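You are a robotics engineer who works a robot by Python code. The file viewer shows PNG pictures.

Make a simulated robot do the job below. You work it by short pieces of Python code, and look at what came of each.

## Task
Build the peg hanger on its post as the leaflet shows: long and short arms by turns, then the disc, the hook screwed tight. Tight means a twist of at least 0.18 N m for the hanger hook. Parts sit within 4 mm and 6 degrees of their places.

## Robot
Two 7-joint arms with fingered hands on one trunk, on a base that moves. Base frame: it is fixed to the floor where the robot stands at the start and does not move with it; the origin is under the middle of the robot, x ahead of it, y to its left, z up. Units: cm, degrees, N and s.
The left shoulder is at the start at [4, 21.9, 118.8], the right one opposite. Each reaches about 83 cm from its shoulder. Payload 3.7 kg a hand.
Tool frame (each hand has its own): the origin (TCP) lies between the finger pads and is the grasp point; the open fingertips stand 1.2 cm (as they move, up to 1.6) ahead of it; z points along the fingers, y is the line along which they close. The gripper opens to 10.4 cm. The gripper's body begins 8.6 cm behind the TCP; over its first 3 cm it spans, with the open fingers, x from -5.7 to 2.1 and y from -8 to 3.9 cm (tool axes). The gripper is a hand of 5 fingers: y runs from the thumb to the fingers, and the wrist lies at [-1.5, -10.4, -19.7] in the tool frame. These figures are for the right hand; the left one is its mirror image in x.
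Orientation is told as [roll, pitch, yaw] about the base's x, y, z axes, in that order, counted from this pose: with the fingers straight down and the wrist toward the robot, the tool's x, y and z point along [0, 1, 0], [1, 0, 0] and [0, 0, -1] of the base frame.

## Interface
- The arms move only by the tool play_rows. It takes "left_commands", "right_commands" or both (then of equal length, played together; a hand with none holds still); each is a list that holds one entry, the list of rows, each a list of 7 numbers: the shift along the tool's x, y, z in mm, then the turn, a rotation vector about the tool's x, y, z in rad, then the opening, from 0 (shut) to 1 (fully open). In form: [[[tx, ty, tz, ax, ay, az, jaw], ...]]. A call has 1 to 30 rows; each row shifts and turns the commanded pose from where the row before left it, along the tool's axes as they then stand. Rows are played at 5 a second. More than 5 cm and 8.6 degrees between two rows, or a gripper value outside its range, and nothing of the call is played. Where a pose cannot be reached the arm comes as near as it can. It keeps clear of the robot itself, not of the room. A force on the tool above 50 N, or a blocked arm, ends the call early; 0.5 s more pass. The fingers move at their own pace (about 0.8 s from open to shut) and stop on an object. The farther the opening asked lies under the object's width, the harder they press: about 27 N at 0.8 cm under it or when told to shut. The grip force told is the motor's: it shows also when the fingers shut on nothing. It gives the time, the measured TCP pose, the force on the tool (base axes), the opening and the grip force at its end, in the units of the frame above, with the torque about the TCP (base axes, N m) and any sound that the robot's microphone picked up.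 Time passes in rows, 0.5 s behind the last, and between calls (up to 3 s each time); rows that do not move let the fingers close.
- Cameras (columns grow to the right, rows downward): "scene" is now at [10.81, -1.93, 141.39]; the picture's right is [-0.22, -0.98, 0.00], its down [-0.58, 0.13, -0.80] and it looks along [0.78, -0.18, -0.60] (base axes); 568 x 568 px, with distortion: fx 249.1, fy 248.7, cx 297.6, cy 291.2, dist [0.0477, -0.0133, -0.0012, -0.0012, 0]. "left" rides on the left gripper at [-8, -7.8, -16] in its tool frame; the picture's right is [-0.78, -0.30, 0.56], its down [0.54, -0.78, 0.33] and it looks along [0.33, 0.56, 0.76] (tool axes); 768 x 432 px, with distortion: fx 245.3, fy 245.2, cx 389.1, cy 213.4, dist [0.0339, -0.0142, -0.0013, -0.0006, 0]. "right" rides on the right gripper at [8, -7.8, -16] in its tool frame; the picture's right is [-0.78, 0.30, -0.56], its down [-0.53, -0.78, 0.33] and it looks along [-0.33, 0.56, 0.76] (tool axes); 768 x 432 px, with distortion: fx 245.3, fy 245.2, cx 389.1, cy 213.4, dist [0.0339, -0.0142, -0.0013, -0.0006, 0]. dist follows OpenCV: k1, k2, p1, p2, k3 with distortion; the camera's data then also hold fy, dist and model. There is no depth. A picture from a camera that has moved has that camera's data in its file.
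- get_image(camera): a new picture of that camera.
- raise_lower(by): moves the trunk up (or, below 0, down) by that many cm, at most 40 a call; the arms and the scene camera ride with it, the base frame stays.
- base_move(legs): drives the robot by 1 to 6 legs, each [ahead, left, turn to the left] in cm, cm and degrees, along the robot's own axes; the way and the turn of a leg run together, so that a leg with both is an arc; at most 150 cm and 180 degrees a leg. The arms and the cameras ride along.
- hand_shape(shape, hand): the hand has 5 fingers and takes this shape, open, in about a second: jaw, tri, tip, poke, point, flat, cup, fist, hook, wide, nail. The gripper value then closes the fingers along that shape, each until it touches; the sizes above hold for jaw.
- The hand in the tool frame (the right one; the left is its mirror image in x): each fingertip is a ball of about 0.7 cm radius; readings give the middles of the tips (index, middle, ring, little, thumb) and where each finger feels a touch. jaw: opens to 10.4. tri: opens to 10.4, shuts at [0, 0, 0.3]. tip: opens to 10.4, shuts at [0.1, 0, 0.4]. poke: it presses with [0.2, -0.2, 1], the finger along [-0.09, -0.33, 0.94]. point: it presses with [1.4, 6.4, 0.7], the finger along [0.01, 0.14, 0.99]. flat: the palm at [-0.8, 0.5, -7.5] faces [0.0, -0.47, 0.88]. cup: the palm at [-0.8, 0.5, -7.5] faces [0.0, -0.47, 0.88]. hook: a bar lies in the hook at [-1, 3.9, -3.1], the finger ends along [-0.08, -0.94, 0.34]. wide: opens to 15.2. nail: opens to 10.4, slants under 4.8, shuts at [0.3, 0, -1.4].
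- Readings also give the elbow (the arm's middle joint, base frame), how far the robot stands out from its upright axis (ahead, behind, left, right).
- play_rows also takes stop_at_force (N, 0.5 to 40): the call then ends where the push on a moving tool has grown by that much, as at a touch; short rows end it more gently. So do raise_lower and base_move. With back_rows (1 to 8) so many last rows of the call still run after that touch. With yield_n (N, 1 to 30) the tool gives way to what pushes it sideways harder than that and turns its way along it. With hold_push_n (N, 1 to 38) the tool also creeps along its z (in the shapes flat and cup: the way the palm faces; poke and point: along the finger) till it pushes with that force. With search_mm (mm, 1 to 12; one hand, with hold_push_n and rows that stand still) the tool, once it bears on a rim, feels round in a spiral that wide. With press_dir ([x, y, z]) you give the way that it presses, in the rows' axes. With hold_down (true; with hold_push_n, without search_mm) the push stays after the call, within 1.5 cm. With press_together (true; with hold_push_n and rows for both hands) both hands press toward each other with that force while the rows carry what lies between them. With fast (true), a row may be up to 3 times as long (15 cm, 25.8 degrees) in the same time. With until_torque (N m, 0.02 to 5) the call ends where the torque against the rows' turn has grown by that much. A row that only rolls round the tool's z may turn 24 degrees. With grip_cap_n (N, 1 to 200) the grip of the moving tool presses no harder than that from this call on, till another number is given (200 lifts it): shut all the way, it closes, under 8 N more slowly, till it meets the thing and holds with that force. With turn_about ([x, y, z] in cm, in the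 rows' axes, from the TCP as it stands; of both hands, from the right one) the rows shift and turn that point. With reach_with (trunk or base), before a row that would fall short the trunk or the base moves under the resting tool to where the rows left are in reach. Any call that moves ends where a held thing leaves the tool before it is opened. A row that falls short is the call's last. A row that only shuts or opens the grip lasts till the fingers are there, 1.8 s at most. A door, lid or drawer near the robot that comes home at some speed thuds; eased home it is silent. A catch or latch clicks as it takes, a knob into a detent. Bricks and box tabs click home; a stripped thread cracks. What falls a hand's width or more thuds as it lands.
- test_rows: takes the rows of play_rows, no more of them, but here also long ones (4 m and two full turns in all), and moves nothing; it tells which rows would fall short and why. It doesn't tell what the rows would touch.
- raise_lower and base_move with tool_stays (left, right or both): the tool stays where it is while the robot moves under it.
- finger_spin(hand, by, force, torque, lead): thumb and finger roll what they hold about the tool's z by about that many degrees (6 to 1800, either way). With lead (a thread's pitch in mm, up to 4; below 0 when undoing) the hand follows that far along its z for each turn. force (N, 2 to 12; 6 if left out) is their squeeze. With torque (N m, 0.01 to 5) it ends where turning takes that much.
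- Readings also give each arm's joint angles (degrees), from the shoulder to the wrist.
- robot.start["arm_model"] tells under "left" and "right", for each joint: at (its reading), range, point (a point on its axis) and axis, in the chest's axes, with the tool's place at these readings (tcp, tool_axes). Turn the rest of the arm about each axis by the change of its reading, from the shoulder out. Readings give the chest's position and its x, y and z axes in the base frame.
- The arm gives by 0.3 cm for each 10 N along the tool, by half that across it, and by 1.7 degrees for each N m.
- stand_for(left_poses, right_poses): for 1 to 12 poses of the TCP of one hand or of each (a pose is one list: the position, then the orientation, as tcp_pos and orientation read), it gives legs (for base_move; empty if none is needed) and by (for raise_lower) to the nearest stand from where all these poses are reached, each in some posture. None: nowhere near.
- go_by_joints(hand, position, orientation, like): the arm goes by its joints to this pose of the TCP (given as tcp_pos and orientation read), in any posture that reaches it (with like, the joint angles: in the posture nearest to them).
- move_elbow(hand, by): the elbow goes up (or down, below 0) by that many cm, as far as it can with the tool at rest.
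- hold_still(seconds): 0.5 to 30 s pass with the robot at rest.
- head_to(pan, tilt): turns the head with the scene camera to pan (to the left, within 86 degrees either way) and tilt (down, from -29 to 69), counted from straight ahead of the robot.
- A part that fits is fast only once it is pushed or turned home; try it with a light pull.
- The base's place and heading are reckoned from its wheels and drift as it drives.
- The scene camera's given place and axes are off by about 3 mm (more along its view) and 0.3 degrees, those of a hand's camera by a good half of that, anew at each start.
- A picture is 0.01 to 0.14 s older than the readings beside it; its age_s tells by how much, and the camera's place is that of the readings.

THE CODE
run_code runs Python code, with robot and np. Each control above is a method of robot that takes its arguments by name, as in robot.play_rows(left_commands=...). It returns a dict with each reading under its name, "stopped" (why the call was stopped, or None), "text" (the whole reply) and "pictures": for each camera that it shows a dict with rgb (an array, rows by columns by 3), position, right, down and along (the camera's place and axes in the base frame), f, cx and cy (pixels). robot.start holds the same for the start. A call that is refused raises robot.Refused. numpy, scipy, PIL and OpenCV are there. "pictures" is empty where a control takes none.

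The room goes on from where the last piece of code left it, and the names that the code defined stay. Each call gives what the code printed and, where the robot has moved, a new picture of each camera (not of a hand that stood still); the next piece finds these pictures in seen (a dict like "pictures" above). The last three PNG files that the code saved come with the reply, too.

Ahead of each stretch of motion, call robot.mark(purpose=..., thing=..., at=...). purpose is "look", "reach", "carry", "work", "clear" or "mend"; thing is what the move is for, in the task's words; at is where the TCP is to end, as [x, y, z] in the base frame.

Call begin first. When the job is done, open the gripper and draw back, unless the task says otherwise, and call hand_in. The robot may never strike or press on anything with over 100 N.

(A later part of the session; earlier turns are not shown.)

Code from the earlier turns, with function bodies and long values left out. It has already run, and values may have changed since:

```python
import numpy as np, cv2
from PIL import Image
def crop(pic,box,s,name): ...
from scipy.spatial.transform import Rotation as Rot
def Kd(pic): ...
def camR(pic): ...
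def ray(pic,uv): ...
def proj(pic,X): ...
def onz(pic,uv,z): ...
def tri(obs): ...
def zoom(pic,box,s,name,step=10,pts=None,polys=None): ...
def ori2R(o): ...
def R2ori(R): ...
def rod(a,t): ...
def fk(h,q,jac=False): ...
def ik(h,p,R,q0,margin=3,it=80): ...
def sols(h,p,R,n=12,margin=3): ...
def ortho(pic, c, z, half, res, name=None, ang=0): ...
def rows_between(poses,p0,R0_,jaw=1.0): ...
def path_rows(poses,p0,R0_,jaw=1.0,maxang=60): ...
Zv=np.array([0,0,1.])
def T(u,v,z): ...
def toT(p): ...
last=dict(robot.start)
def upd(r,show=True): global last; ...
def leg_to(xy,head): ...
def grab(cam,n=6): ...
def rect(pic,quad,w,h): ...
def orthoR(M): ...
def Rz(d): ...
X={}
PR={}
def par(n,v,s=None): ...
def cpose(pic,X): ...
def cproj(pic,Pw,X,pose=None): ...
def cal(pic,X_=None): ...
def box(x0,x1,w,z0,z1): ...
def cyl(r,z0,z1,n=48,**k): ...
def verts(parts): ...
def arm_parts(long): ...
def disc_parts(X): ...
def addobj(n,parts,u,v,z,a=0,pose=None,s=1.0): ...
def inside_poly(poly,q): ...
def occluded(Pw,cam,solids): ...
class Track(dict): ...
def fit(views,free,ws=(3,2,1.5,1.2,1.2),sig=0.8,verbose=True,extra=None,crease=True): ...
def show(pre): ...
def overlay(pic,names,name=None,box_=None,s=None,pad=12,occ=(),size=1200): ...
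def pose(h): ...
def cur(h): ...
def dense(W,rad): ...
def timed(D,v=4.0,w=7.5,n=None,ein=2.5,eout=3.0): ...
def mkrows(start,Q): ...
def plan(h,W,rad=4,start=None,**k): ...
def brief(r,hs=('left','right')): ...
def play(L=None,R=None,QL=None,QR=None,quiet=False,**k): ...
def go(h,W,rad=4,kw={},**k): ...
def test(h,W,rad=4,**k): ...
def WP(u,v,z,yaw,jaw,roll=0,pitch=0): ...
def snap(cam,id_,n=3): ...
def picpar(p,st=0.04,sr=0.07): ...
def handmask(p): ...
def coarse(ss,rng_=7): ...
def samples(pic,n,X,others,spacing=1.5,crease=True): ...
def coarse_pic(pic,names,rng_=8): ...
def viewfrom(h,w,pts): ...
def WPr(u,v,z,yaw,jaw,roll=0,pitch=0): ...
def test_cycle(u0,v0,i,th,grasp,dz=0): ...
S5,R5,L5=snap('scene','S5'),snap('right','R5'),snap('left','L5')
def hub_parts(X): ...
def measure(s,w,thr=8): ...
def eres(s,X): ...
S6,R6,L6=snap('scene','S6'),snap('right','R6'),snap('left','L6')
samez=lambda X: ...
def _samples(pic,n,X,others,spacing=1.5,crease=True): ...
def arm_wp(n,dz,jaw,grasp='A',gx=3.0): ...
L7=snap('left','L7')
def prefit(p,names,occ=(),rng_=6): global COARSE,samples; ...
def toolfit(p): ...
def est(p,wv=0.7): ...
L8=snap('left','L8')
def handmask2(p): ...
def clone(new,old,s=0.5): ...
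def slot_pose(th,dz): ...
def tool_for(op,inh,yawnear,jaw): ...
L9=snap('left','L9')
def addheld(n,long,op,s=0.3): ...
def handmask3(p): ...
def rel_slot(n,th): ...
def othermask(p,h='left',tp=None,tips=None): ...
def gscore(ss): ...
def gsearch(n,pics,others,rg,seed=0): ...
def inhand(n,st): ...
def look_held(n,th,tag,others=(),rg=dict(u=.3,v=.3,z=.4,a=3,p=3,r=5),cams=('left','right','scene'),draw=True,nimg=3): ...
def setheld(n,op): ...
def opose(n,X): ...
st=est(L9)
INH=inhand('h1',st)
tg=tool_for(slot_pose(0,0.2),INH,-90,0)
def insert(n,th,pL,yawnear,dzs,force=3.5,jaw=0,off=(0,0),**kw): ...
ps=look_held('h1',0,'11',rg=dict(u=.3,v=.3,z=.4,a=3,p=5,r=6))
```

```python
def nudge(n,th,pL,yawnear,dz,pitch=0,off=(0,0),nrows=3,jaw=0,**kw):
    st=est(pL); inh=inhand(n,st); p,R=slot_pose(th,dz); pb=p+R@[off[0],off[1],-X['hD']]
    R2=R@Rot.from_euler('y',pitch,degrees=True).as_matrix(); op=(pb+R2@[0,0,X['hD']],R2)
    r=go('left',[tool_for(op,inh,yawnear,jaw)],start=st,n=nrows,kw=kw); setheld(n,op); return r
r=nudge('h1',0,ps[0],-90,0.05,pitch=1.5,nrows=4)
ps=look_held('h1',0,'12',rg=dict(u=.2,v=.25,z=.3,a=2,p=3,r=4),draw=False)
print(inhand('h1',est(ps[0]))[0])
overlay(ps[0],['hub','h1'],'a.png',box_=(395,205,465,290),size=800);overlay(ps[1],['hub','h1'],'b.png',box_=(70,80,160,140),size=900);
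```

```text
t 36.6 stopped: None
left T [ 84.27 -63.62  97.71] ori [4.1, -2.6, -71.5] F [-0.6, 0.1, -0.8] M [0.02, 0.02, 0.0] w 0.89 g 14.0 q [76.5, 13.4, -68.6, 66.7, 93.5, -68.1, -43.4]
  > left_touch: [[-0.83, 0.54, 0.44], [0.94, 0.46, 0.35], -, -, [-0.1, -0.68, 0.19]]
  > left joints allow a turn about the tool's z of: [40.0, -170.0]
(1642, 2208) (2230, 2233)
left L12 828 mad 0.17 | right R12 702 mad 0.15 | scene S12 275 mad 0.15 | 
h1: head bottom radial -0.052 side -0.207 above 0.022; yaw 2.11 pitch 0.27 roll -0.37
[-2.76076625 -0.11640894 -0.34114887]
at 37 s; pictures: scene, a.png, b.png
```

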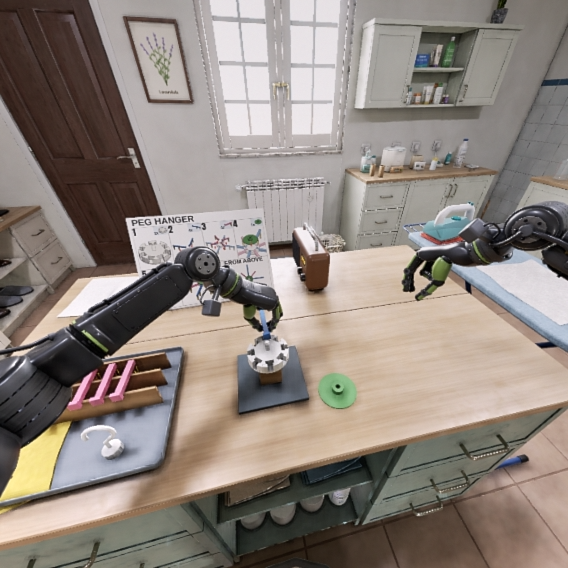

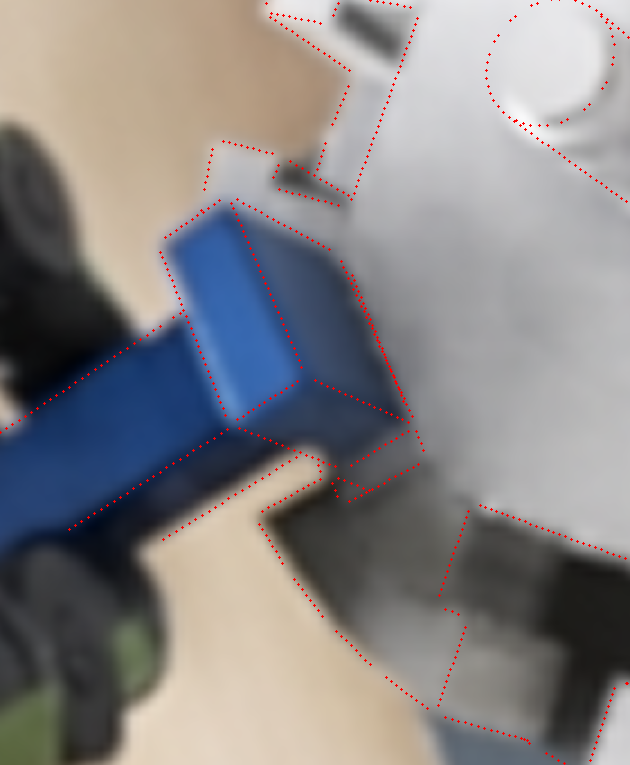

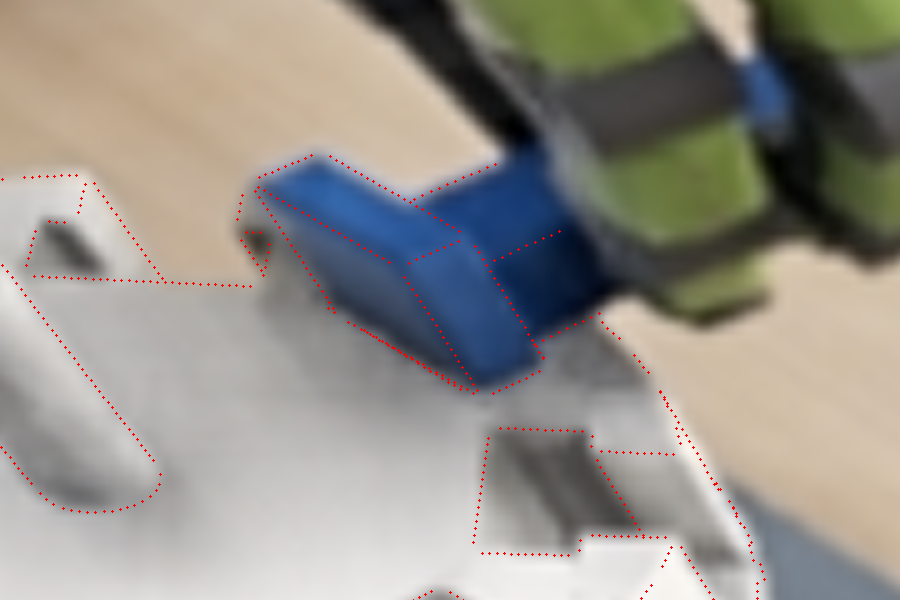

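```python
def shift(h,d,n=1,jaw=None,**kw):
    st=cur(h); Q=np.array([st+np.r_[np.array(d,float)*(k+1)/n,0,0,0,0] for k in range(n)])
    if jaw is not None: Q[:,6]=jaw
    rows=mkrows(st,Q); return play(L=rows,**kw) if h=='left' else play(R=rows,**kw)
robot.mark(purpose='mend',thing='long arm',at=tool_for(slot_pose(0,0.1),INH,-90,0)[:3].round(1).tolist())
r=shift('left',[0,0,0.15])
X['h1.z']+=0.1
ps=look_held('h1',0,'13',rg=dict(u=.2,v=.3,z=.3,a=3,p=3,r=4),draw=False)
print(inhand('h1',est(ps[0]))[0])
```

```text
t 37.3 stopped: None
left T [ 84.25 -63.56  97.75] ori [4.1, -2.6, -71.4] F [0.4, 0.5, 0.4] M [0.01, -0.01, -0.03] w 0.89 g 14.3 q [76.5, 13.5, -68.6, 66.9, 93.5, -68.2, -43.3]
  > left_touch: [[-0.8, 0.53, 0.39], [0.91, 0.48, 0.28], -, -, [0.01, -0.74, 0.23]]
  > left joints allow a turn about the tool's z of: [40.0, -170.0]
(2119, 2173) (2213, 2214)
left L13 813 mad 0.17 | right R13 701 mad 0.15 | scene S13 275 mad 0.14 | 
h1: head bottom radial -0.074 side -0.148 above 0.066; yaw 2.11 pitch 0.27 roll -0.39
[-2.7579767  -0.12165643 -0.347002  ]
at 37 s; pictures: scene
```

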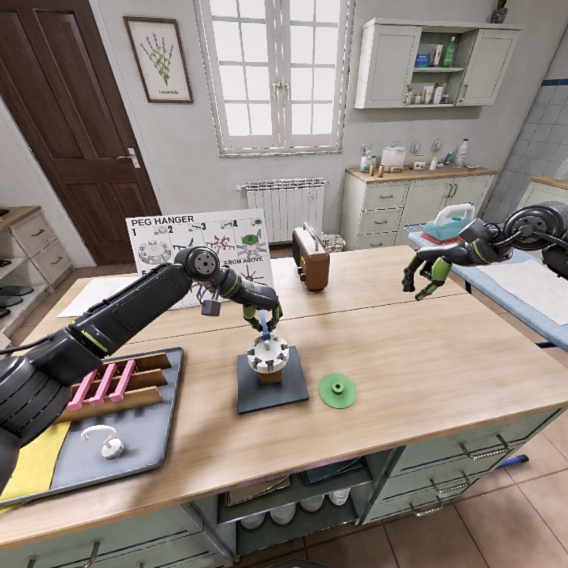

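```python
def steps(n,th,pL,yawnear,dzs,off=(0,0),jaw=0,**kw):
    st=est(pL); inh=inhand(n,st); Q=[]
    for dz in dzs:
        p,R=slot_pose(th,dz); Q.append(tool_for((p+R@[off[0],off[1],0],R),inh,yawnear,jaw))
    Q=np.array(Q); r=play(L=mkrows(st,Q),QL=Q,**kw); setheld(n,slot_pose(th,dzs[-1])); return r
r=steps('h1',0,ps[0],-90,[0.6,1.0,0.75,0.45])
ps=look_held('h1',0,'14',rg=dict(u=.2,v=.3,z=.3,a=3,p=3,r=4),draw=False)
print(inhand('h1',est(ps[0]))[0])
```

```text
t 38.6 stopped: None
left T [ 84.35 -63.38  98.31] ori [3.9, -2.2, -73.9] F [0.7, 0.1, -0.7] M [0.02, 0.03, -0.02] w 0.91 g 14.1 q [77.2, 12.4, -67.9, 64.4, 94.8, -70.4, -46.7]
  > left_touch: [[-0.79, 0.54, 0.4], [0.9, 0.48, 0.2], -, -, [-0.03, -0.7, 0.17]]
  > left joints allow a turn about the tool's z of: [40.0, -180.0]
(2030, 2294) (2212, 2215)
left L14 778 mad 0.16 | right R14 725 mad 0.13 | scene S14 271 mad 0.14 | 
h1: head bottom radial 0.153 side 0.135 above 0.507; yaw -0.67 pitch 0.57 roll -0.54
[-2.69570868 -0.12503905 -0.31004975]
at 39 s; pictures: scene, left
```

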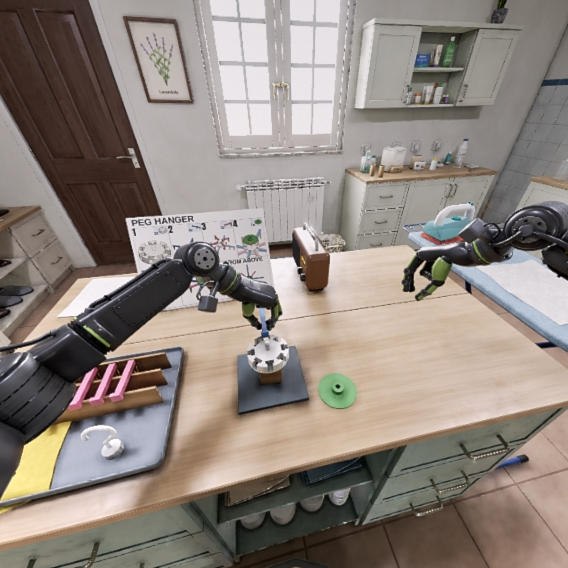

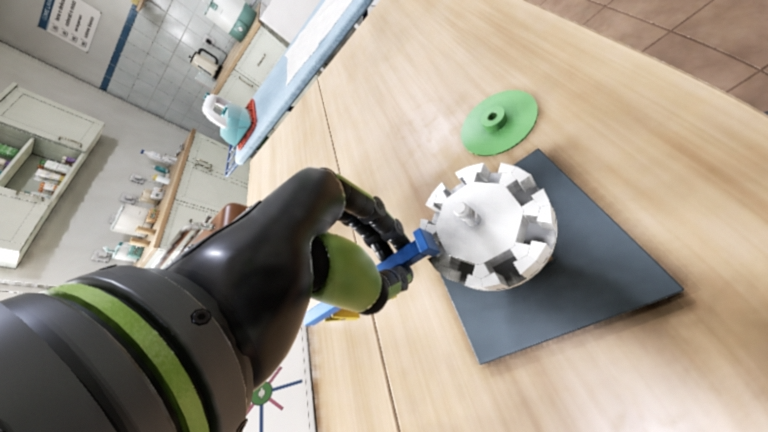

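```python
def slot_shift(n,th,d,nrows=2,**kw):
    R=slot_pose(th,0)[1]; dw=R@np.array(d,float); r=shift('left',dw,nrows,**kw); t=toT(dw)
    X[n+'.u']+=t[0];X[n+'.v']+=t[1];X[n+'.z']+=t[2]; return r
small=dict(u=.15,v=.15,z=.15,a=1,p=1,r=2)
r=slot_shift('h1',0,[-0.153,-0.135,-0.27])
ps=look_held('h1',0,'15',rg=small,draw=False)
print(inhand('h1',est(ps[0]))[0])
```

```text
t 39.2 stopped: None
left T [ 84.14 -63.59  97.88] ori [4.0, -2.2, -73.8] F [-0.1, -0.6, 0.5] M [0.0, 0.01, 0.02] w 0.86 g 13.6 q [76.9, 12.4, -68.1, 64.8, 94.5, -70.0, -46.4]
  > left_touch: [[-0.79, 0.41, 0.38], [0.88, 0.4, 0.38], -, -, [0.09, -0.63, 0.3]]
  > left joints allow a turn about the tool's z of: [40.0, -180.0]
(1707, 2179) (2123, 2186)
left L15 779 mad 0.17 | right R15 726 mad 0.14 | scene S15 278 mad 0.14 | 
h1: head bottom radial 0.021 side 0.006 above 0.229; yaw -2.49 pitch 0.86 roll -1.31
[-2.64425824 -0.22674849 -0.35508914]
at 39 s; pictures: scene
```

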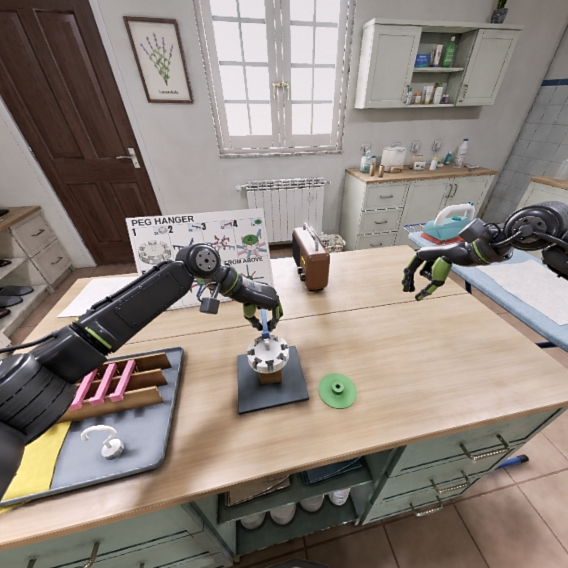

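```python
HT,HW,HD=0.75,1.8,1.17
def corner_pose(th,a,b,z,al,be,sg):
    """sg=+1: the +side inner corner of the head is lowest; a,b: its distance from the inner and the side wall"""
    sp,sR=slot_pose(th,0); c=sp-Zv*X['hD']+sR@[-(X['ur2']-X['ur1'])/2+a,sg*(0.955-b),z]
    R=sR@Rot.from_euler('YX',[-al,-sg*be],degrees=True).as_matrix()
    return c-R@[-HT/2,sg*HW/2,-HD],R
def rel_corner(n,th,sg):
    p,R=opose(n,X); sp,sR=slot_pose(th,0); c=sR.T@(p+R@[-HT/2,sg*HW/2,-HD]-(sp-Zv*X['hD']))
    o=np.array([c[0]+(X['ur2']-X['ur1'])/2,0.955-sg*c[1],c[2]]); print('corner a,b,z',o.round(3)); return o
HOV=(0.2,0.2,0.35,15,10)
PATH=[(0.2,0.2,0.12,15,10),(0.2,0.2,-0.05,15,10),(0.14,0.18,-0.18,15,10),(0.0,0.1,-0.24,15,10),(-0.02,-0.08,-0.29,15,10),(0.02,-0.05,-0.45,13,8),(0.05,0.0,-0.57,9,5),(0.06,0.04,-0.68,4,2),(0.055,0.055,-0.85,0,0)]
DOWN=[(0.055,0.055,z,0,0) for z in (-1.15,-1.45,-1.68,-1.83,-1.95)]
st=est(ps[0]); INH=inhand('h1',st)
for sg in (1,-1):
    test('left',[tool_for(corner_pose(0,*HOV,sg),INH,-90,0)],start=st)
sg=1
Q=np.array([tool_for(corner_pose(0,0.2,0.2,z,15*f,10*f,sg),INH,-90,0) for z,f in ((0.45,0.2),(0.6,0.55),(0.55,0.9),(0.4,1))])
robot.mark(purpose='work',thing='long arm',at=tool_for(slot_pose(0,-1.8),INH,-90,0)[:3].round(1).tolist())
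r=play(L=mkrows(st,Q),QL=Q); setheld('h1',corner_pose(0,0.2,0.2,0.4,15,10,sg))
par('h1.p',X['h1.p'],5);par('h1.r',X['h1.r'],5)
ps=look_held('h1',0,'16',rg=dict(u=.25,v=.25,z=.25,a=3,p=2,r=3)); rel_corner('h1',0,sg)
```

```text
6 rows: every row is in reach
6 rows: every row is in reach
t 40.3 stopped: None
left T [ 83.92 -63.42  98.96] ori [20.0, -10.8, -74.2] F [0.1, 0.6, -0.4] M [0.02, 0.0, -0.04] w 0.86 g 13.7 q [70.5, 22.8, -66.3, 85.5, 84.2, -53.8, -43.0]
  > left_touch: [[-0.8, 0.43, 0.42], [0.9, 0.45, 0.32], -, -, [0.17, -0.69, 0.31]]
  > left joints allow a turn about the tool's z of: [130.0, -140.0]
(1985, 2243) (2289, 2290)
left L16 860 mad 0.19 | right R16 760 mad 0.14 | scene S16 263 mad 0.15 | 
h1: head bottom radial 0.115 side -0.071 above 0.515; yaw -0.21 pitch -15.35 roll -9.66
corner a,b,z [0.234 0.142 0.246]
at 40 s; pictures: scene, left, a.png, b.png, c.png
```

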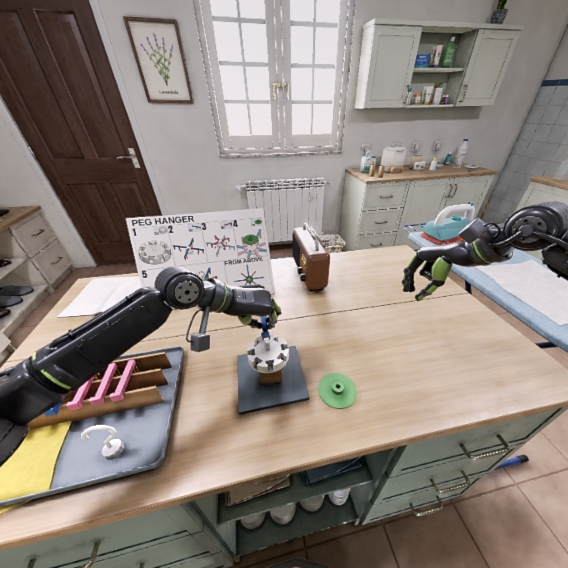

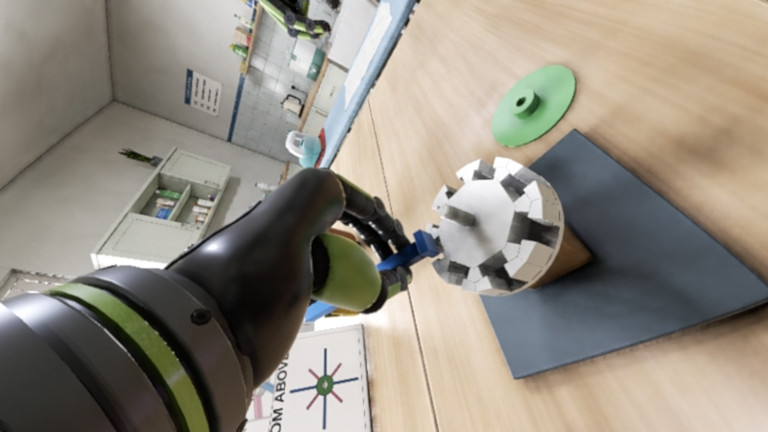

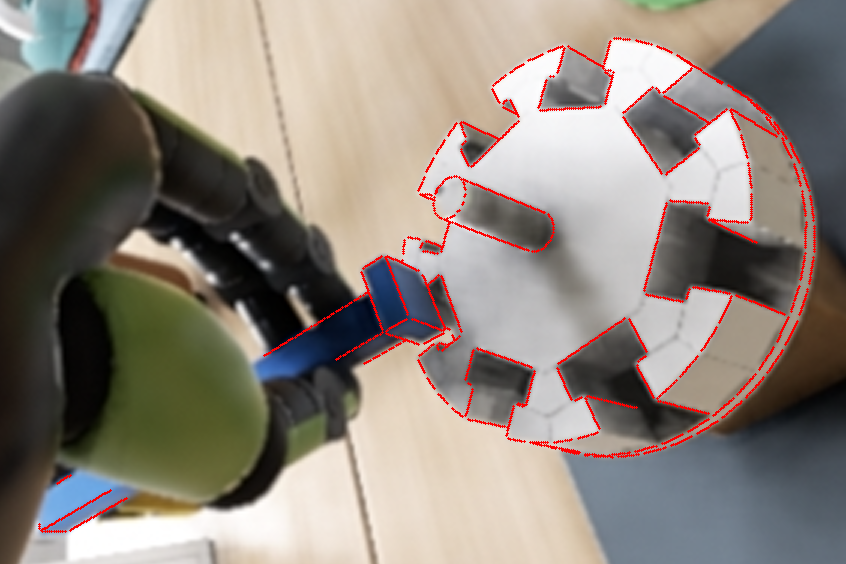

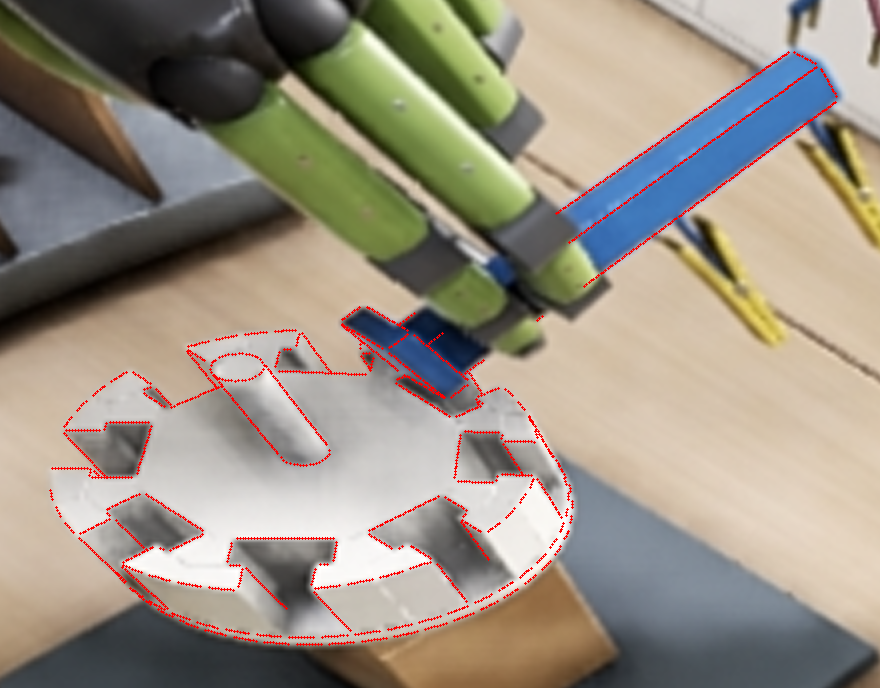

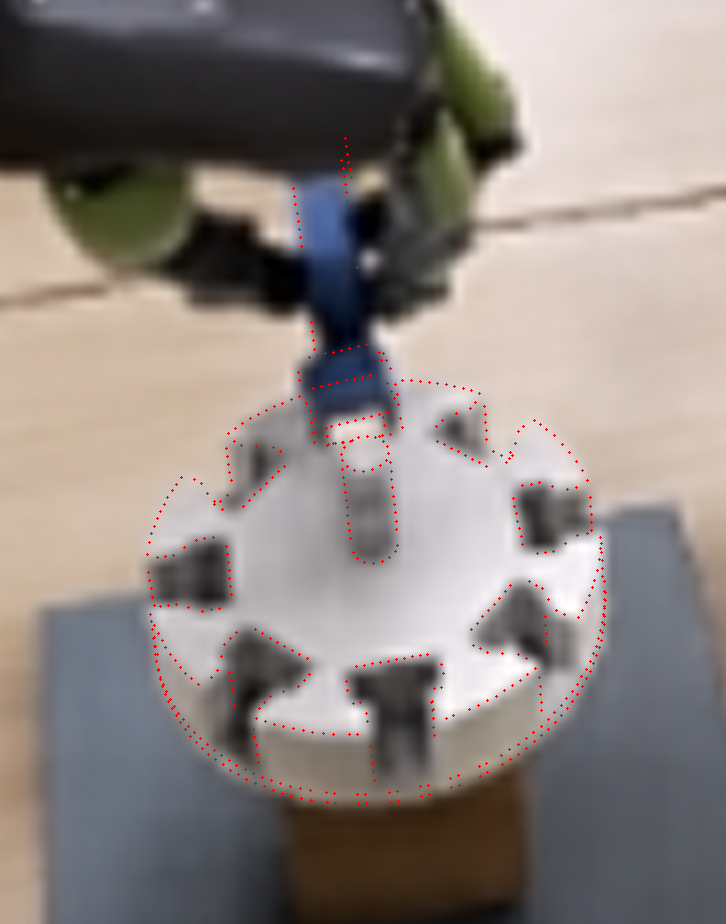

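```python
def runpath(n,th,pL,yawnear,path,sg,force=5,jaw=0,**kw):
    st=est(pL); inh=inhand(n,st); Q=np.array([tool_for(corner_pose(th,*c,sg),inh,yawnear,jaw) for c in path])
    r=play(L=mkrows(st,Q),QL=Q,stop_at_force=force,**kw)
    c=cur('left'); Rt=ori2R(c[3:6]); setheld(n,(c[:3]+Rt@inh[0],Rt@inh[1])); par(n+'.p',X[n+'.p'],5);par(n+'.r',X[n+'.r'],5)
    print('predicted',end=' '); rel_slot(n,th); return r
r=runpath('h1',0,ps[0],-90,PATH,sg)
ps=look_held('h1',0,'17',rg=dict(u=.3,v=.3,z=.5,a=3,p=5,r=5)); rel_corner('h1',0,sg)
```

```text
t 42.6 stopped: None
left T [ 84.15 -63.56  96.91] ori [4.7, -1.2, -71.3] F [0.4, 0.6, -0.8] M [0.0, 0.04, 0.01] w 0.87 g 13.8 q [75.8, 13.1, -68.5, 67.5, 91.1, -68.4, -42.4]
  > left_touch: [[-0.88, 0.43, 0.37], [0.95, 0.57, 0.31], -, -, [0.02, -0.68, 0.11]]
  > left joints allow a turn about the tool's z of: [40.0, -170.0]
predicted h1: head bottom radial -0.032 side -0.059 above -0.924; yaw -0.15 pitch 0.12 roll -0.35
(1492, 1803) (1827, 1828)
left L17 787 mad 0.19 | right R17 684 mad 0.15 | scene S17 269 mad 0.18 | 
h1: head bottom radial -0.012 side 0.007 above -0.697; yaw -0.44 pitch 0.15 roll 0.90
corner a,b,z [ 0.05   0.045 -0.707]
at 43 s; pictures: scene, left, a.png, b.png, c.png
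```

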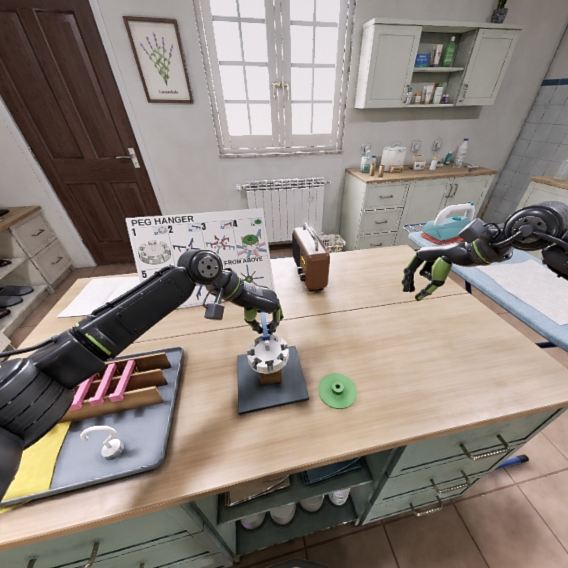

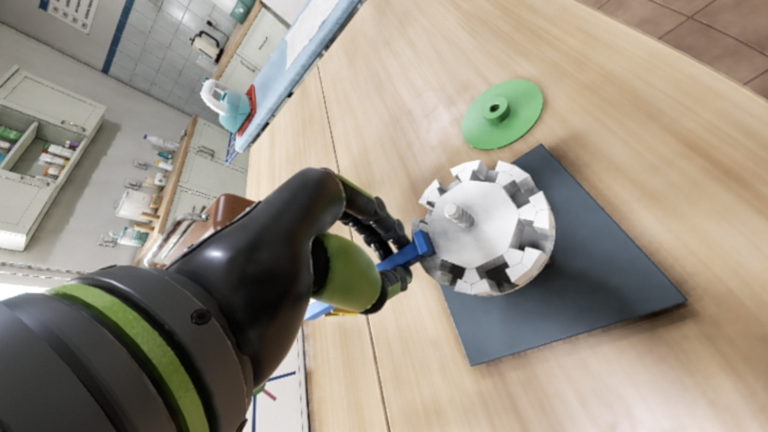

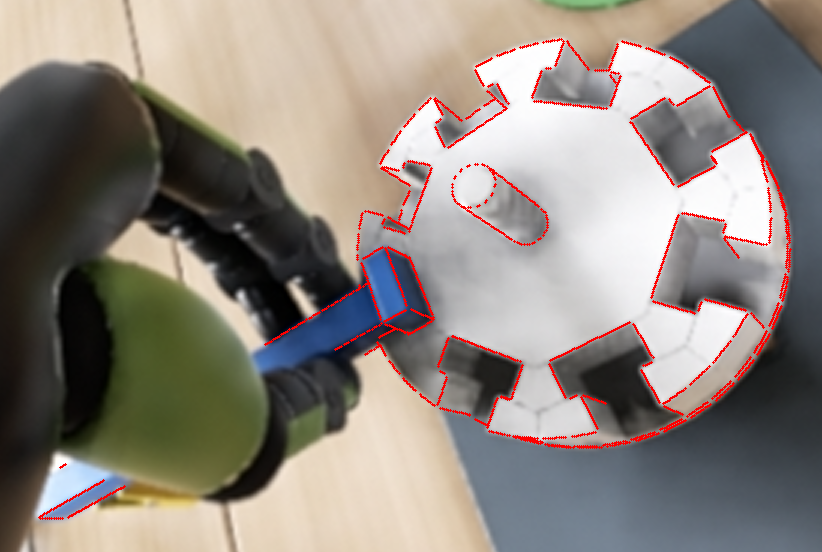

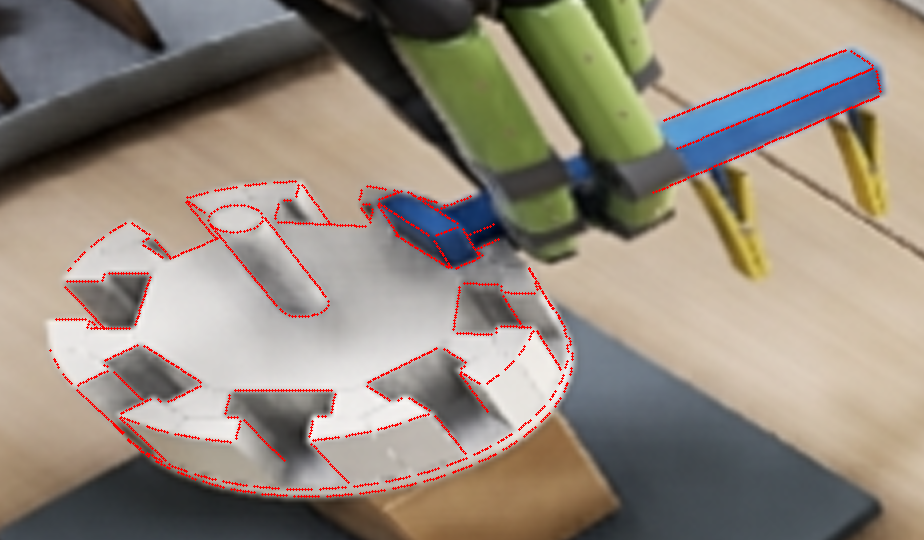

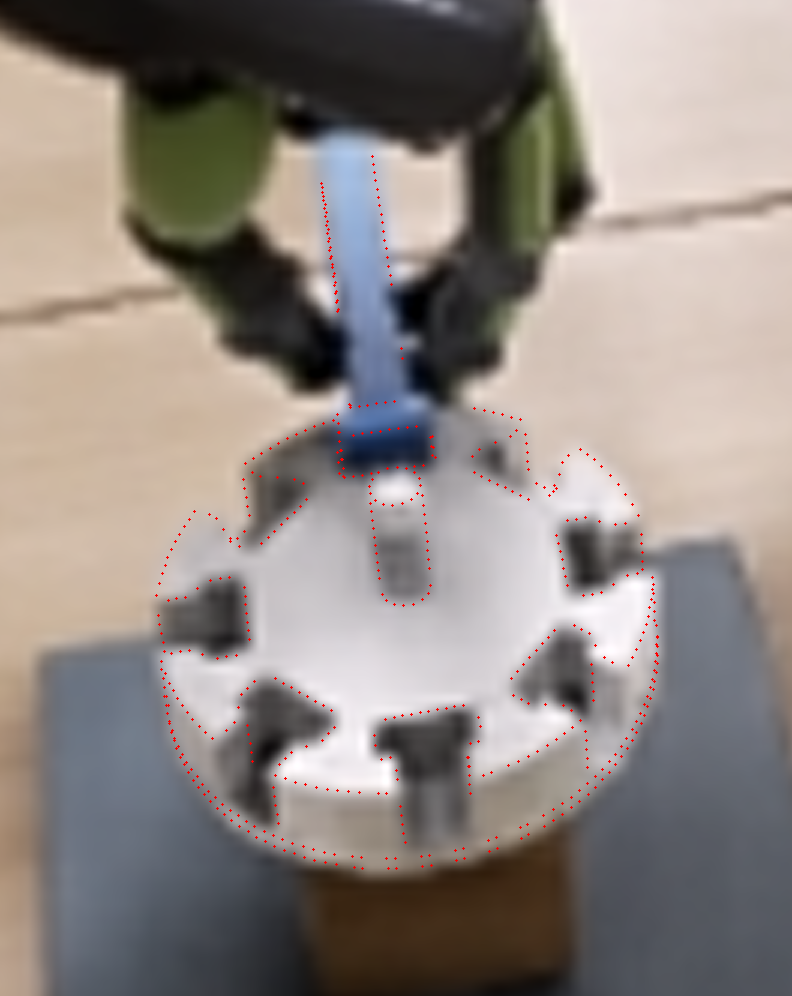

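```python
r=runpath('h1',0,ps[0],-90,[(0.055,0.055,z,0,0) for z in (-0.95,-1.25,-1.5,-1.7,-1.85,-1.97,-2.07)],sg,force=6)
ps=look_held('h1',0,'18',rg=dict(u=.2,v=.2,z=.5,a=2,p=4,r=3)); print(r['left_fingertips'])
```

```text
t 44.5 stopped: None
left T [ 84.04 -63.71  95.72] ori [5.1, -1.8, -70.9] F [1.2, 0.7, 3.2] M [-0.03, 0.03, 0.04] w 0.8 g 19.6 q [74.7, 13.7, -69.7, 68.1, 90.9, -65.8, -42.5]
  > left_touch: [[-0.71, 0.41, 0.35], [0.95, 0.46, 0.3], -, -, [0.1, -0.77, 0.16]]
  > left joints allow a turn about the tool's z of: [40.0, -170.0]
predicted h1: head bottom radial -0.118 side -0.202 above -2.092; yaw -0.21 pitch -0.44 roll 0.29
(1059, 1327) (1547, 1588)
left L18 830 mad 0.17 | right R18 674 mad 0.15 | scene S18 253 mad 0.17 | 
h1: head bottom radial -0.163 side -0.013 above -1.732; yaw -0.26 pitch 2.92 roll 1.66
[[-0.89, 0.83, 0.43], [0.92, 1.0, 0.3], [2.47, -0.39, -6.56], [3.72, -0.51, -7.07], [0.13, -1.19, 0.14]]
at 45 s; pictures: scene, left, a.png, b.png, c.png
```

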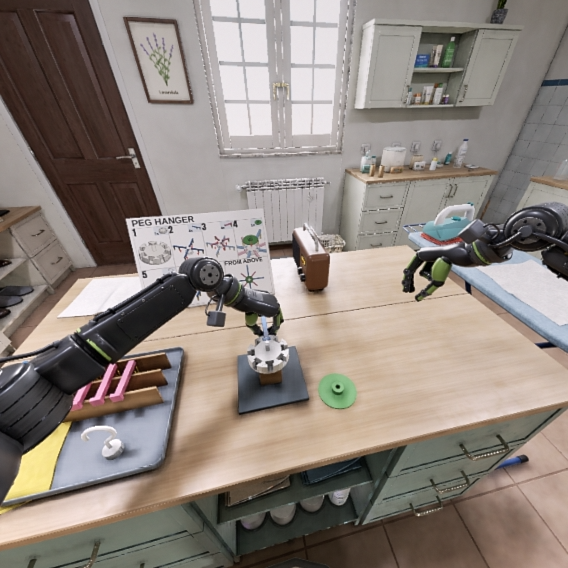

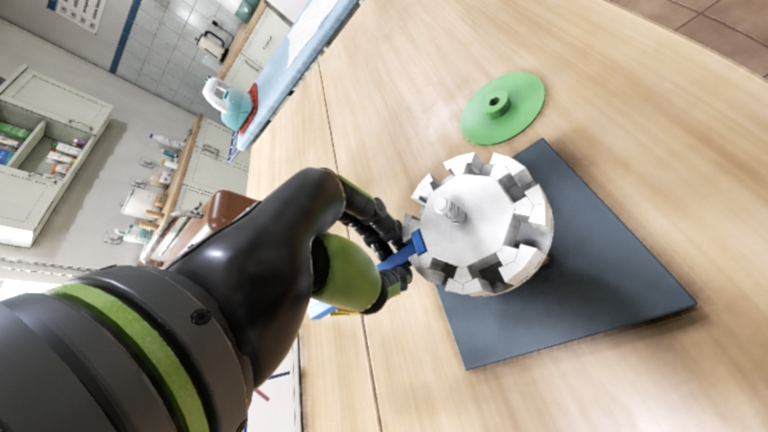

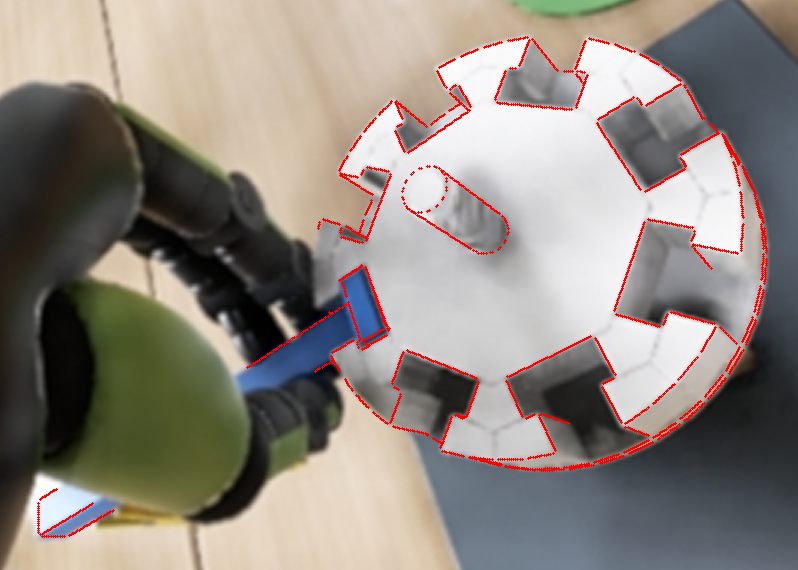

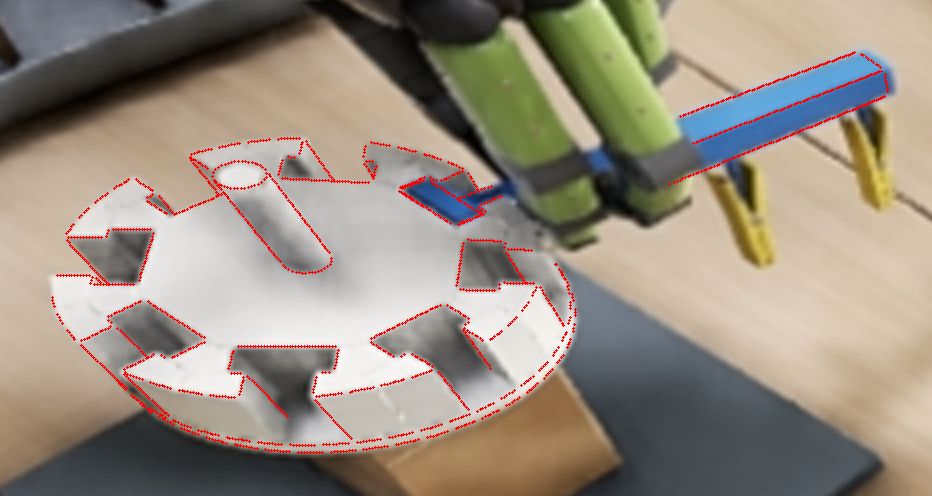

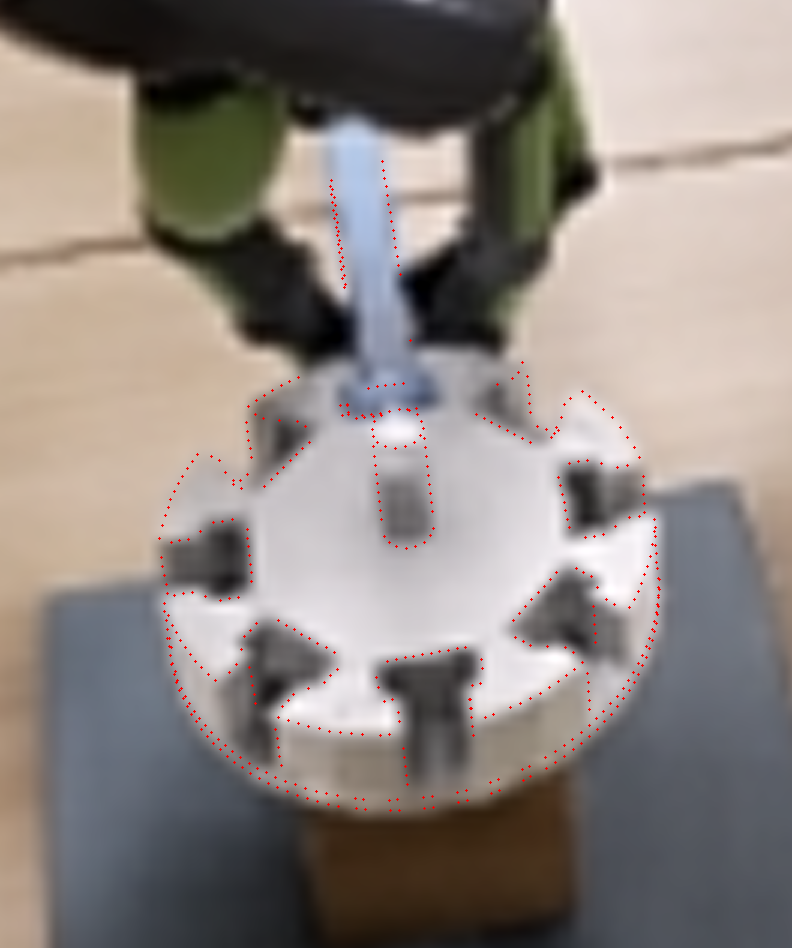

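```python
for k in 'uvza': X['a7.'+k]=X['a7b.'+k]; PR['a7.'+k]=(X['a7.'+k],0.5)
RACK=['a1','a2','a3','a4','a5','a6','a7']; PLACED=[]
OPEN=0.185; GX=3.15
def rack_path(n,grasp,zc=102.5):
    st=cur('left'); w0=st.copy(); w0[2]=zc; w0[6]=OPEN; st2=st.copy(); st2[6]=OPEN
    tg=arm_wp(n,2.2,OPEN,grasp,GX); w1=tg.copy(); w1[2]=zc
    return st2,[w0,w1,tg]
def release_and_hover(n,grasp,what,prev,zc=102.5):
    st,W=rack_path(n,grasp,zc); rows,Q=plan('left',W,[3,4],start=st)
    robot.mark(purpose='clear',thing=prev,at=W[0][:3].round(1).tolist())
    r=play(L=[[0,0,0,0,0,0,OPEN]],quiet=True); print('opened',r['left_grip_width'],r.get('left_touch'),r['left_contact_force'])
    robot.mark(purpose='reach',thing=what,at=arm_wp(n,-0.3,0,grasp,GX)[:3].round(1).tolist())
    return play(L=rows,QL=Q)
def look_rack(n,tag,extra=('hub',)):
    p=snap('left','L'+tag); picpar(p,0.1,0.12); handmask(p)
    print(prefit(p,RACK+list(extra),PLACED))
    for m in RACK:
        for k,s in (('u',0.03),('v',0.05),('a',0.3)): PR[f'{m}.{k}']=(X[f'{m}.{k}'],s*(3 if m==n else 1))
    old={k:X[k] for k in X}
    fit([(p,RACK+list(extra),PLACED)],lambda k:k.startswith(p['id']+'.') or (k[:2] in RACK and k[2:] in('.u','.v','.a')),ws=(2,1.5,1.2))
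    print({m:[round(X[f'{m}.{k}']-old[f'{m}.{k}'],2) for k in 'uva'] for m in RACK}); show(p['id']+'.')
    st=est(p); print('tool',toT(st[:3]).round(2),st[3:].round(1)); overlay(p,RACK,'a.png',occ=PLACED,size=1000); return p
st,W=rack_path('a4','A'); test('left',W,[3,4],start=st)
r=release_and_hover('a4','A','long arm','long arm')
PLACED.append('h1')
pL=look_rack('a4','19')
```

```text
17 rows: every row is in reach
opened 2.07 None [-0.6, 0.5, 0.2]
t 49.6 stopped: None
left T [ 79.21 -20.87  95.63] ori [-0.2, -0.3, -72.0] F [-0.2, -0.3, -0.3] M [0.03, 0.03, 0.01] w 1.82 g 0.1 q [69.7, 56.2, -59.4, 61.0, 111.0, -93.8, -84.7]
  > left joints allow a turn about the tool's z of: [80.0, -260.0]
[0.5 1. ]
left L19 1318 mad 0.22 | 
{'a1': [np.float64(-0.0), np.float64(-0.03), np.float64(-0.06)], 'a2': [np.float64(-0.01), np.float64(-0.02), np.float64(0.24)], 'a3': [np.float64(-0.01), np.float64(-0.01), np.float64(0.28)], 'a4': [np.float64(-0.02), np.float64(0.01), np.float64(0.07)], 'a5': [np.float64(0.01), np.float64(0.01), np.float64(-0.02)], 'a6': [np.float64(0.01), np.float64(0.03), np.float64(0.01)], 'a7': [np.float64(0.01), np.float64(0.04), np.float64(0.03)]}
L19.tx=0.05(0.03) L19.rx=-0.03(0.03) L19.ty=-0.05(0.03) L19.ry=0.02(0.08) L19.tz=0.03(0.04) L19.rz=-0.03(0.03)
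tool [ 79.31 -20.89  95.73] [ -0.2  -0.2 -72.    0.2]
at 50 s; pictures: scene, left, a.png
```

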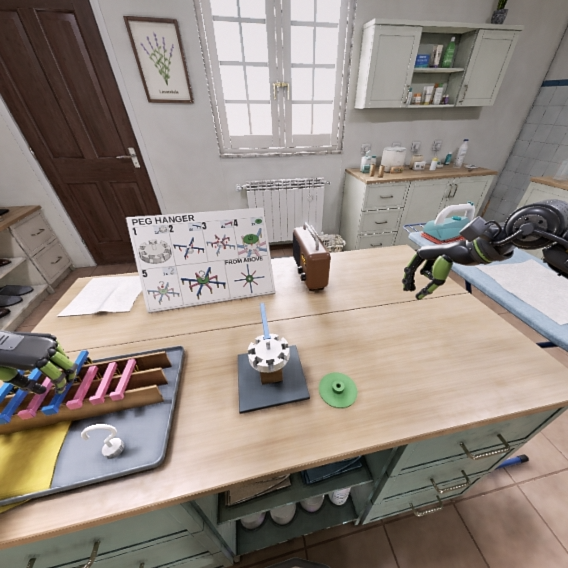

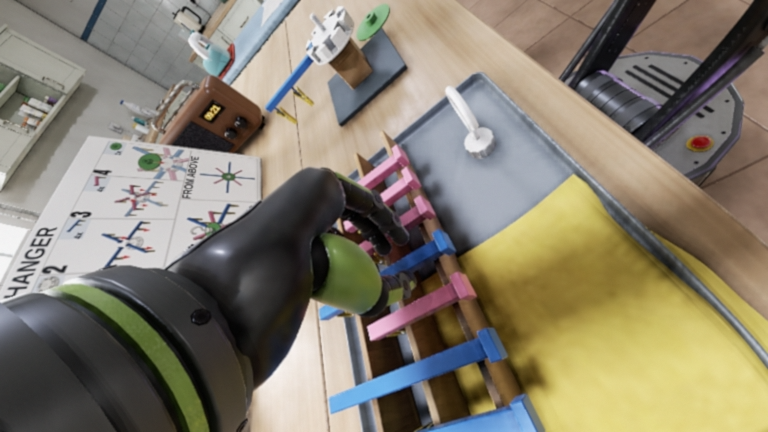

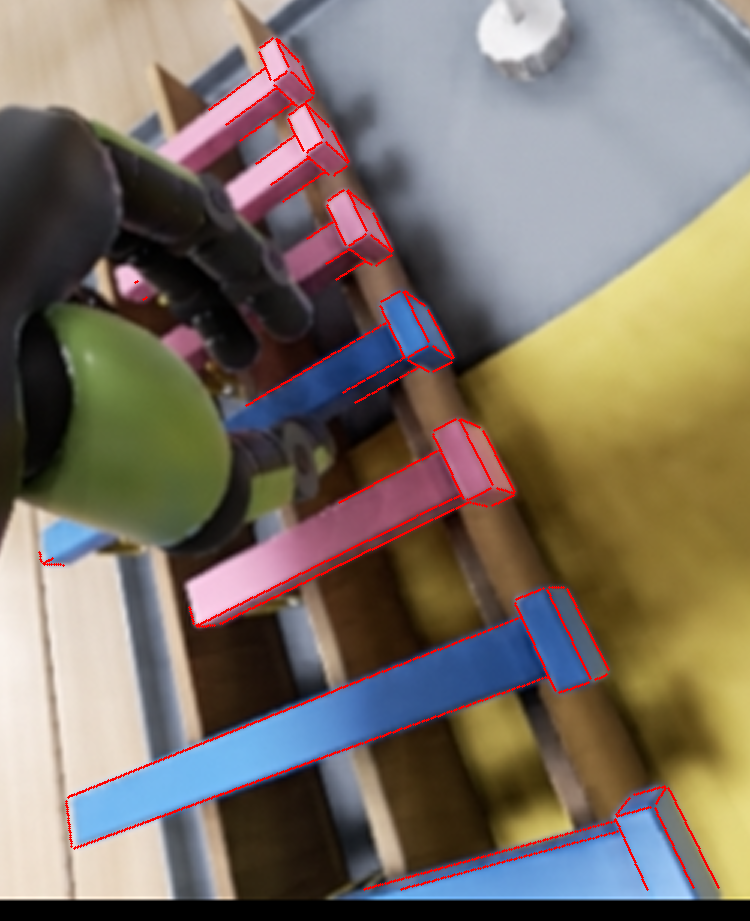

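```python
def grasp(n,gr,pL,tag):
    st=est(pL); Q=[]
    for dz in (1.65,1.0,0.35,-0.1,-0.3):
        w=arm_wp(n,dz,OPEN,gr,GX); w[:3]+=ori2R(w[3:6])[:,1]*0.1; Q.append(w)
    Q=np.array(Q); r=play(L=mkrows(st,Q),QL=Q,stop_at_force=5)
    if r['stopped']: return None
    r=play(L=[[0,0,0,0,0,0,0.0]],grip_cap_n=20)
    p=snap('left','L'+tag); picpar(p,0.1,0.12); handmask3(p); rest=[m for m in RACK if m!=n]
    print(prefit(p,rest+['hub'],PLACED+[n]))
    for k,s in (('u',0.3),('v',0.3),('a',3)): PR[f'{n}.{k}']=(X[f'{n}.{k}'],s)
    print(gsearch(n,[p],RACK,dict(u=.2,v=.35,a=3)))
    fit([(p,[n],rest)],lambda k:k[:2]==n and k[2:] in('.u','.v','.a'),ws=(1.5,1.2))
    st=est(p); inh=inhand(n,st); print('tool',toT(st[:3]).round(2),'in hand',inh[0].round(2),'yaw',np.degrees(np.arctan2(inh[1][1,0],inh[1][0,0])).round(1))
    overlay(p,RACK,'a.png',occ=PLACED,size=1000); return p
pL=grasp('a4','A',pL,'20')
def carry_path(n,th,pL,yawnear,sg,zc=102.8,zh=0.75,mid=None):
    st=est(pL); inh=inhand(n,st); tg=tool_for(corner_pose(th,0.2,0.2,zh,15,10,sg),inh,yawnear,0)
    w0=st.copy(); w0[2]=zc; w1=tg.copy(); w1[2]=max(zc,tg[2]+2.5); w1[3:6]=tg[3:6]
    return st,[w0]+(mid or [])+[w1,tg],inh
for sg in (1,-1):
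    st,W,INH=carry_path('a4',90,pL,0,sg); test('left',W+[tool_for(slot_pose(90,-1.9),INH,0,0)],[2.5,2.5,0.1],start=st)
```

```text
t 51.6 stopped: stopped in row 5 (left hand): the force on the tool changed by as much as was asked; the commanded pose now lies on the row's line, as far along as the tool got
left T [ 79.14 -21.43  93.52] ori [-0.1, -0.6, -71.8] F [-1.3, 0.3, 2.6] M [-0.06, -0.03, 0.04] w 1.75 g 0.0 q [66.8, 56.0, -59.0, 61.8, 110.9, -91.2, -85.5]
  > left_touch: [-, [0.8, 3.19, 0.23], -, -, -]
  > left joints allow a turn about the tool's z of: [90.0, -240.0]
  > stopped in row 5 (left hand): the force on the tool changed by as much as was asked; the commanded pose now lies on the row's line, as far along as the tool got
Traceback (most recent call last):
  File "code49", line 22, in <module>
    st,W,INH=carry_path('a4',90,pL,0,sg); test('left',W+[tool_for(slot_pose(90,-1.9),INH,0,0)],[2.5,2.5,0.1],start=st)
             ~~~~~~~~~~^^^^^^^^^^^^^^^^^
  File "code49", line 18, in carry_path
    st=est(pL); inh=inhand(n,st); tg=tool_for(corner_pose(th,0.2,0.2,zh,15,10,sg),inh,yawnear,0)
  File "code33", line 4, in est
    h=p['cam']; t_,R_=toolfit(p); c=cur(h); o=R2ori(R_); o[2]+=360*np.round((c[5]-o[2])/360)
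      ~^^^^^^^
TypeError: 'NoneType' object is not subscriptable
at 52 s; pictures: scene, left
```

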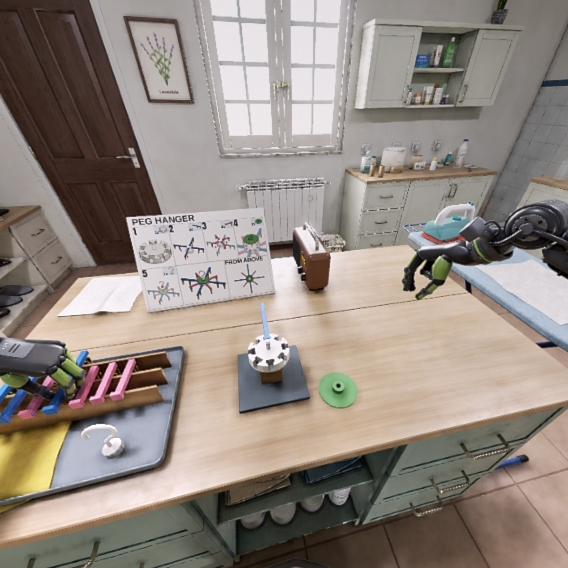

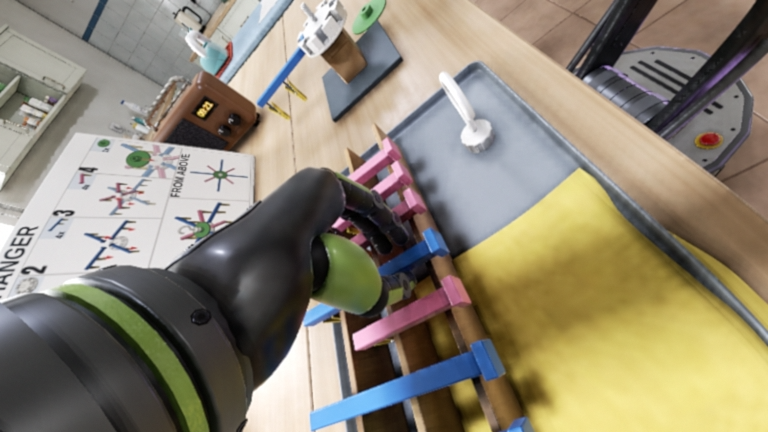

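```python
print(last['left_fingertips'])
pL=look_rack('a4','20')
t_,R_=toolfit(pL); print('vision tool',toT(t_),'touch in T',toT(t_+R_@[0.8,3.19,0.23]),'a5 edge v',X['a5.v']+3.9*np.sin(np.radians(X['a5.a']))+0.6,X['a5.z'])
S_=snap('scene','S20'); picpar(S_,0.1,0.12); othermask(S_); prefit(S_,RACK+['hub'],PLACED)
im=overlay(S_,RACK,box_=(10,335,110,425),s=11)
for tp in pL['tips'][[0,1,4]]:
    Pw=R_@tp+t_; q=cproj(S_,Pw,X)[0]; cv2.circle(im,(int((q[0]-10+.5)*11),int((q[1]-335+.5)*11)),4,(0,255,0),-1)
Image.fromarray(im).save('b.png')
# fingertips in the earlier side view of the held first arm
print([ (p['id'],(toolfit(p)[0]-p['tool'][0]).round(2)) for p in (L5,L6,L7,L8,L9,pL)])
```

```text
[[-0.9, 1.75, 0.39], [0.96, 1.7, 0.36], [2.55, -0.7, -5.63], [3.57, -0.83, -6.24], [-0.03, -1.82, 0.27]]
[1.  0.5]
left L20 1153 mad 0.23 | 
{'a1': [np.float64(0.01), np.float64(-0.03), np.float64(0.01)], 'a2': [np.float64(-0.01), np.float64(-0.0), np.float64(-0.06)], 'a3': [np.float64(-0.0), np.float64(-0.0), np.float64(0.06)], 'a4': [np.float64(-0.0), np.float64(0.0), np.float64(0.15)], 'a5': [np.float64(-0.01), np.float64(-0.01), np.float64(0.0)], 'a6': [np.float64(-0.0), np.float64(0.02), np.float64(-0.02)], 'a7': [np.float64(-0.0), np.float64(0.03), np.float64(-0.01)]}
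L20.tx=0.08(0.03) L20.rx=-0.02(0.05) L20.ty=-0.00(0.03) L20.ry=-0.04(0.09) L20.tz=0.05(0.04) L20.rz=-0.07(0.03)
tool [ 79.26 -21.48  93.64] [  0.   -0.6 -71.9   0.2]
vision tool [ 79.30889325 -21.49973593  93.69471454] touch in T [ 80.14942369 -24.68140927  93.49606074] a5 edge v -24.3471888281801 93.65562837099385
[('L5', array([-0.01, -0.04,  0.09])), ('L6', array([ 0.15, -0.04,  0.05])), ('L7', array([0.04, 0.17, 0.15])), ('L8', array([0.24, 0.04, 0.24])), ('L9', array([-0.01,  0.06,  0.23])), ('L20', array([ 0.18, -0.02,  0.17]))]
at 52 s; pictures: a.png, b.png
```

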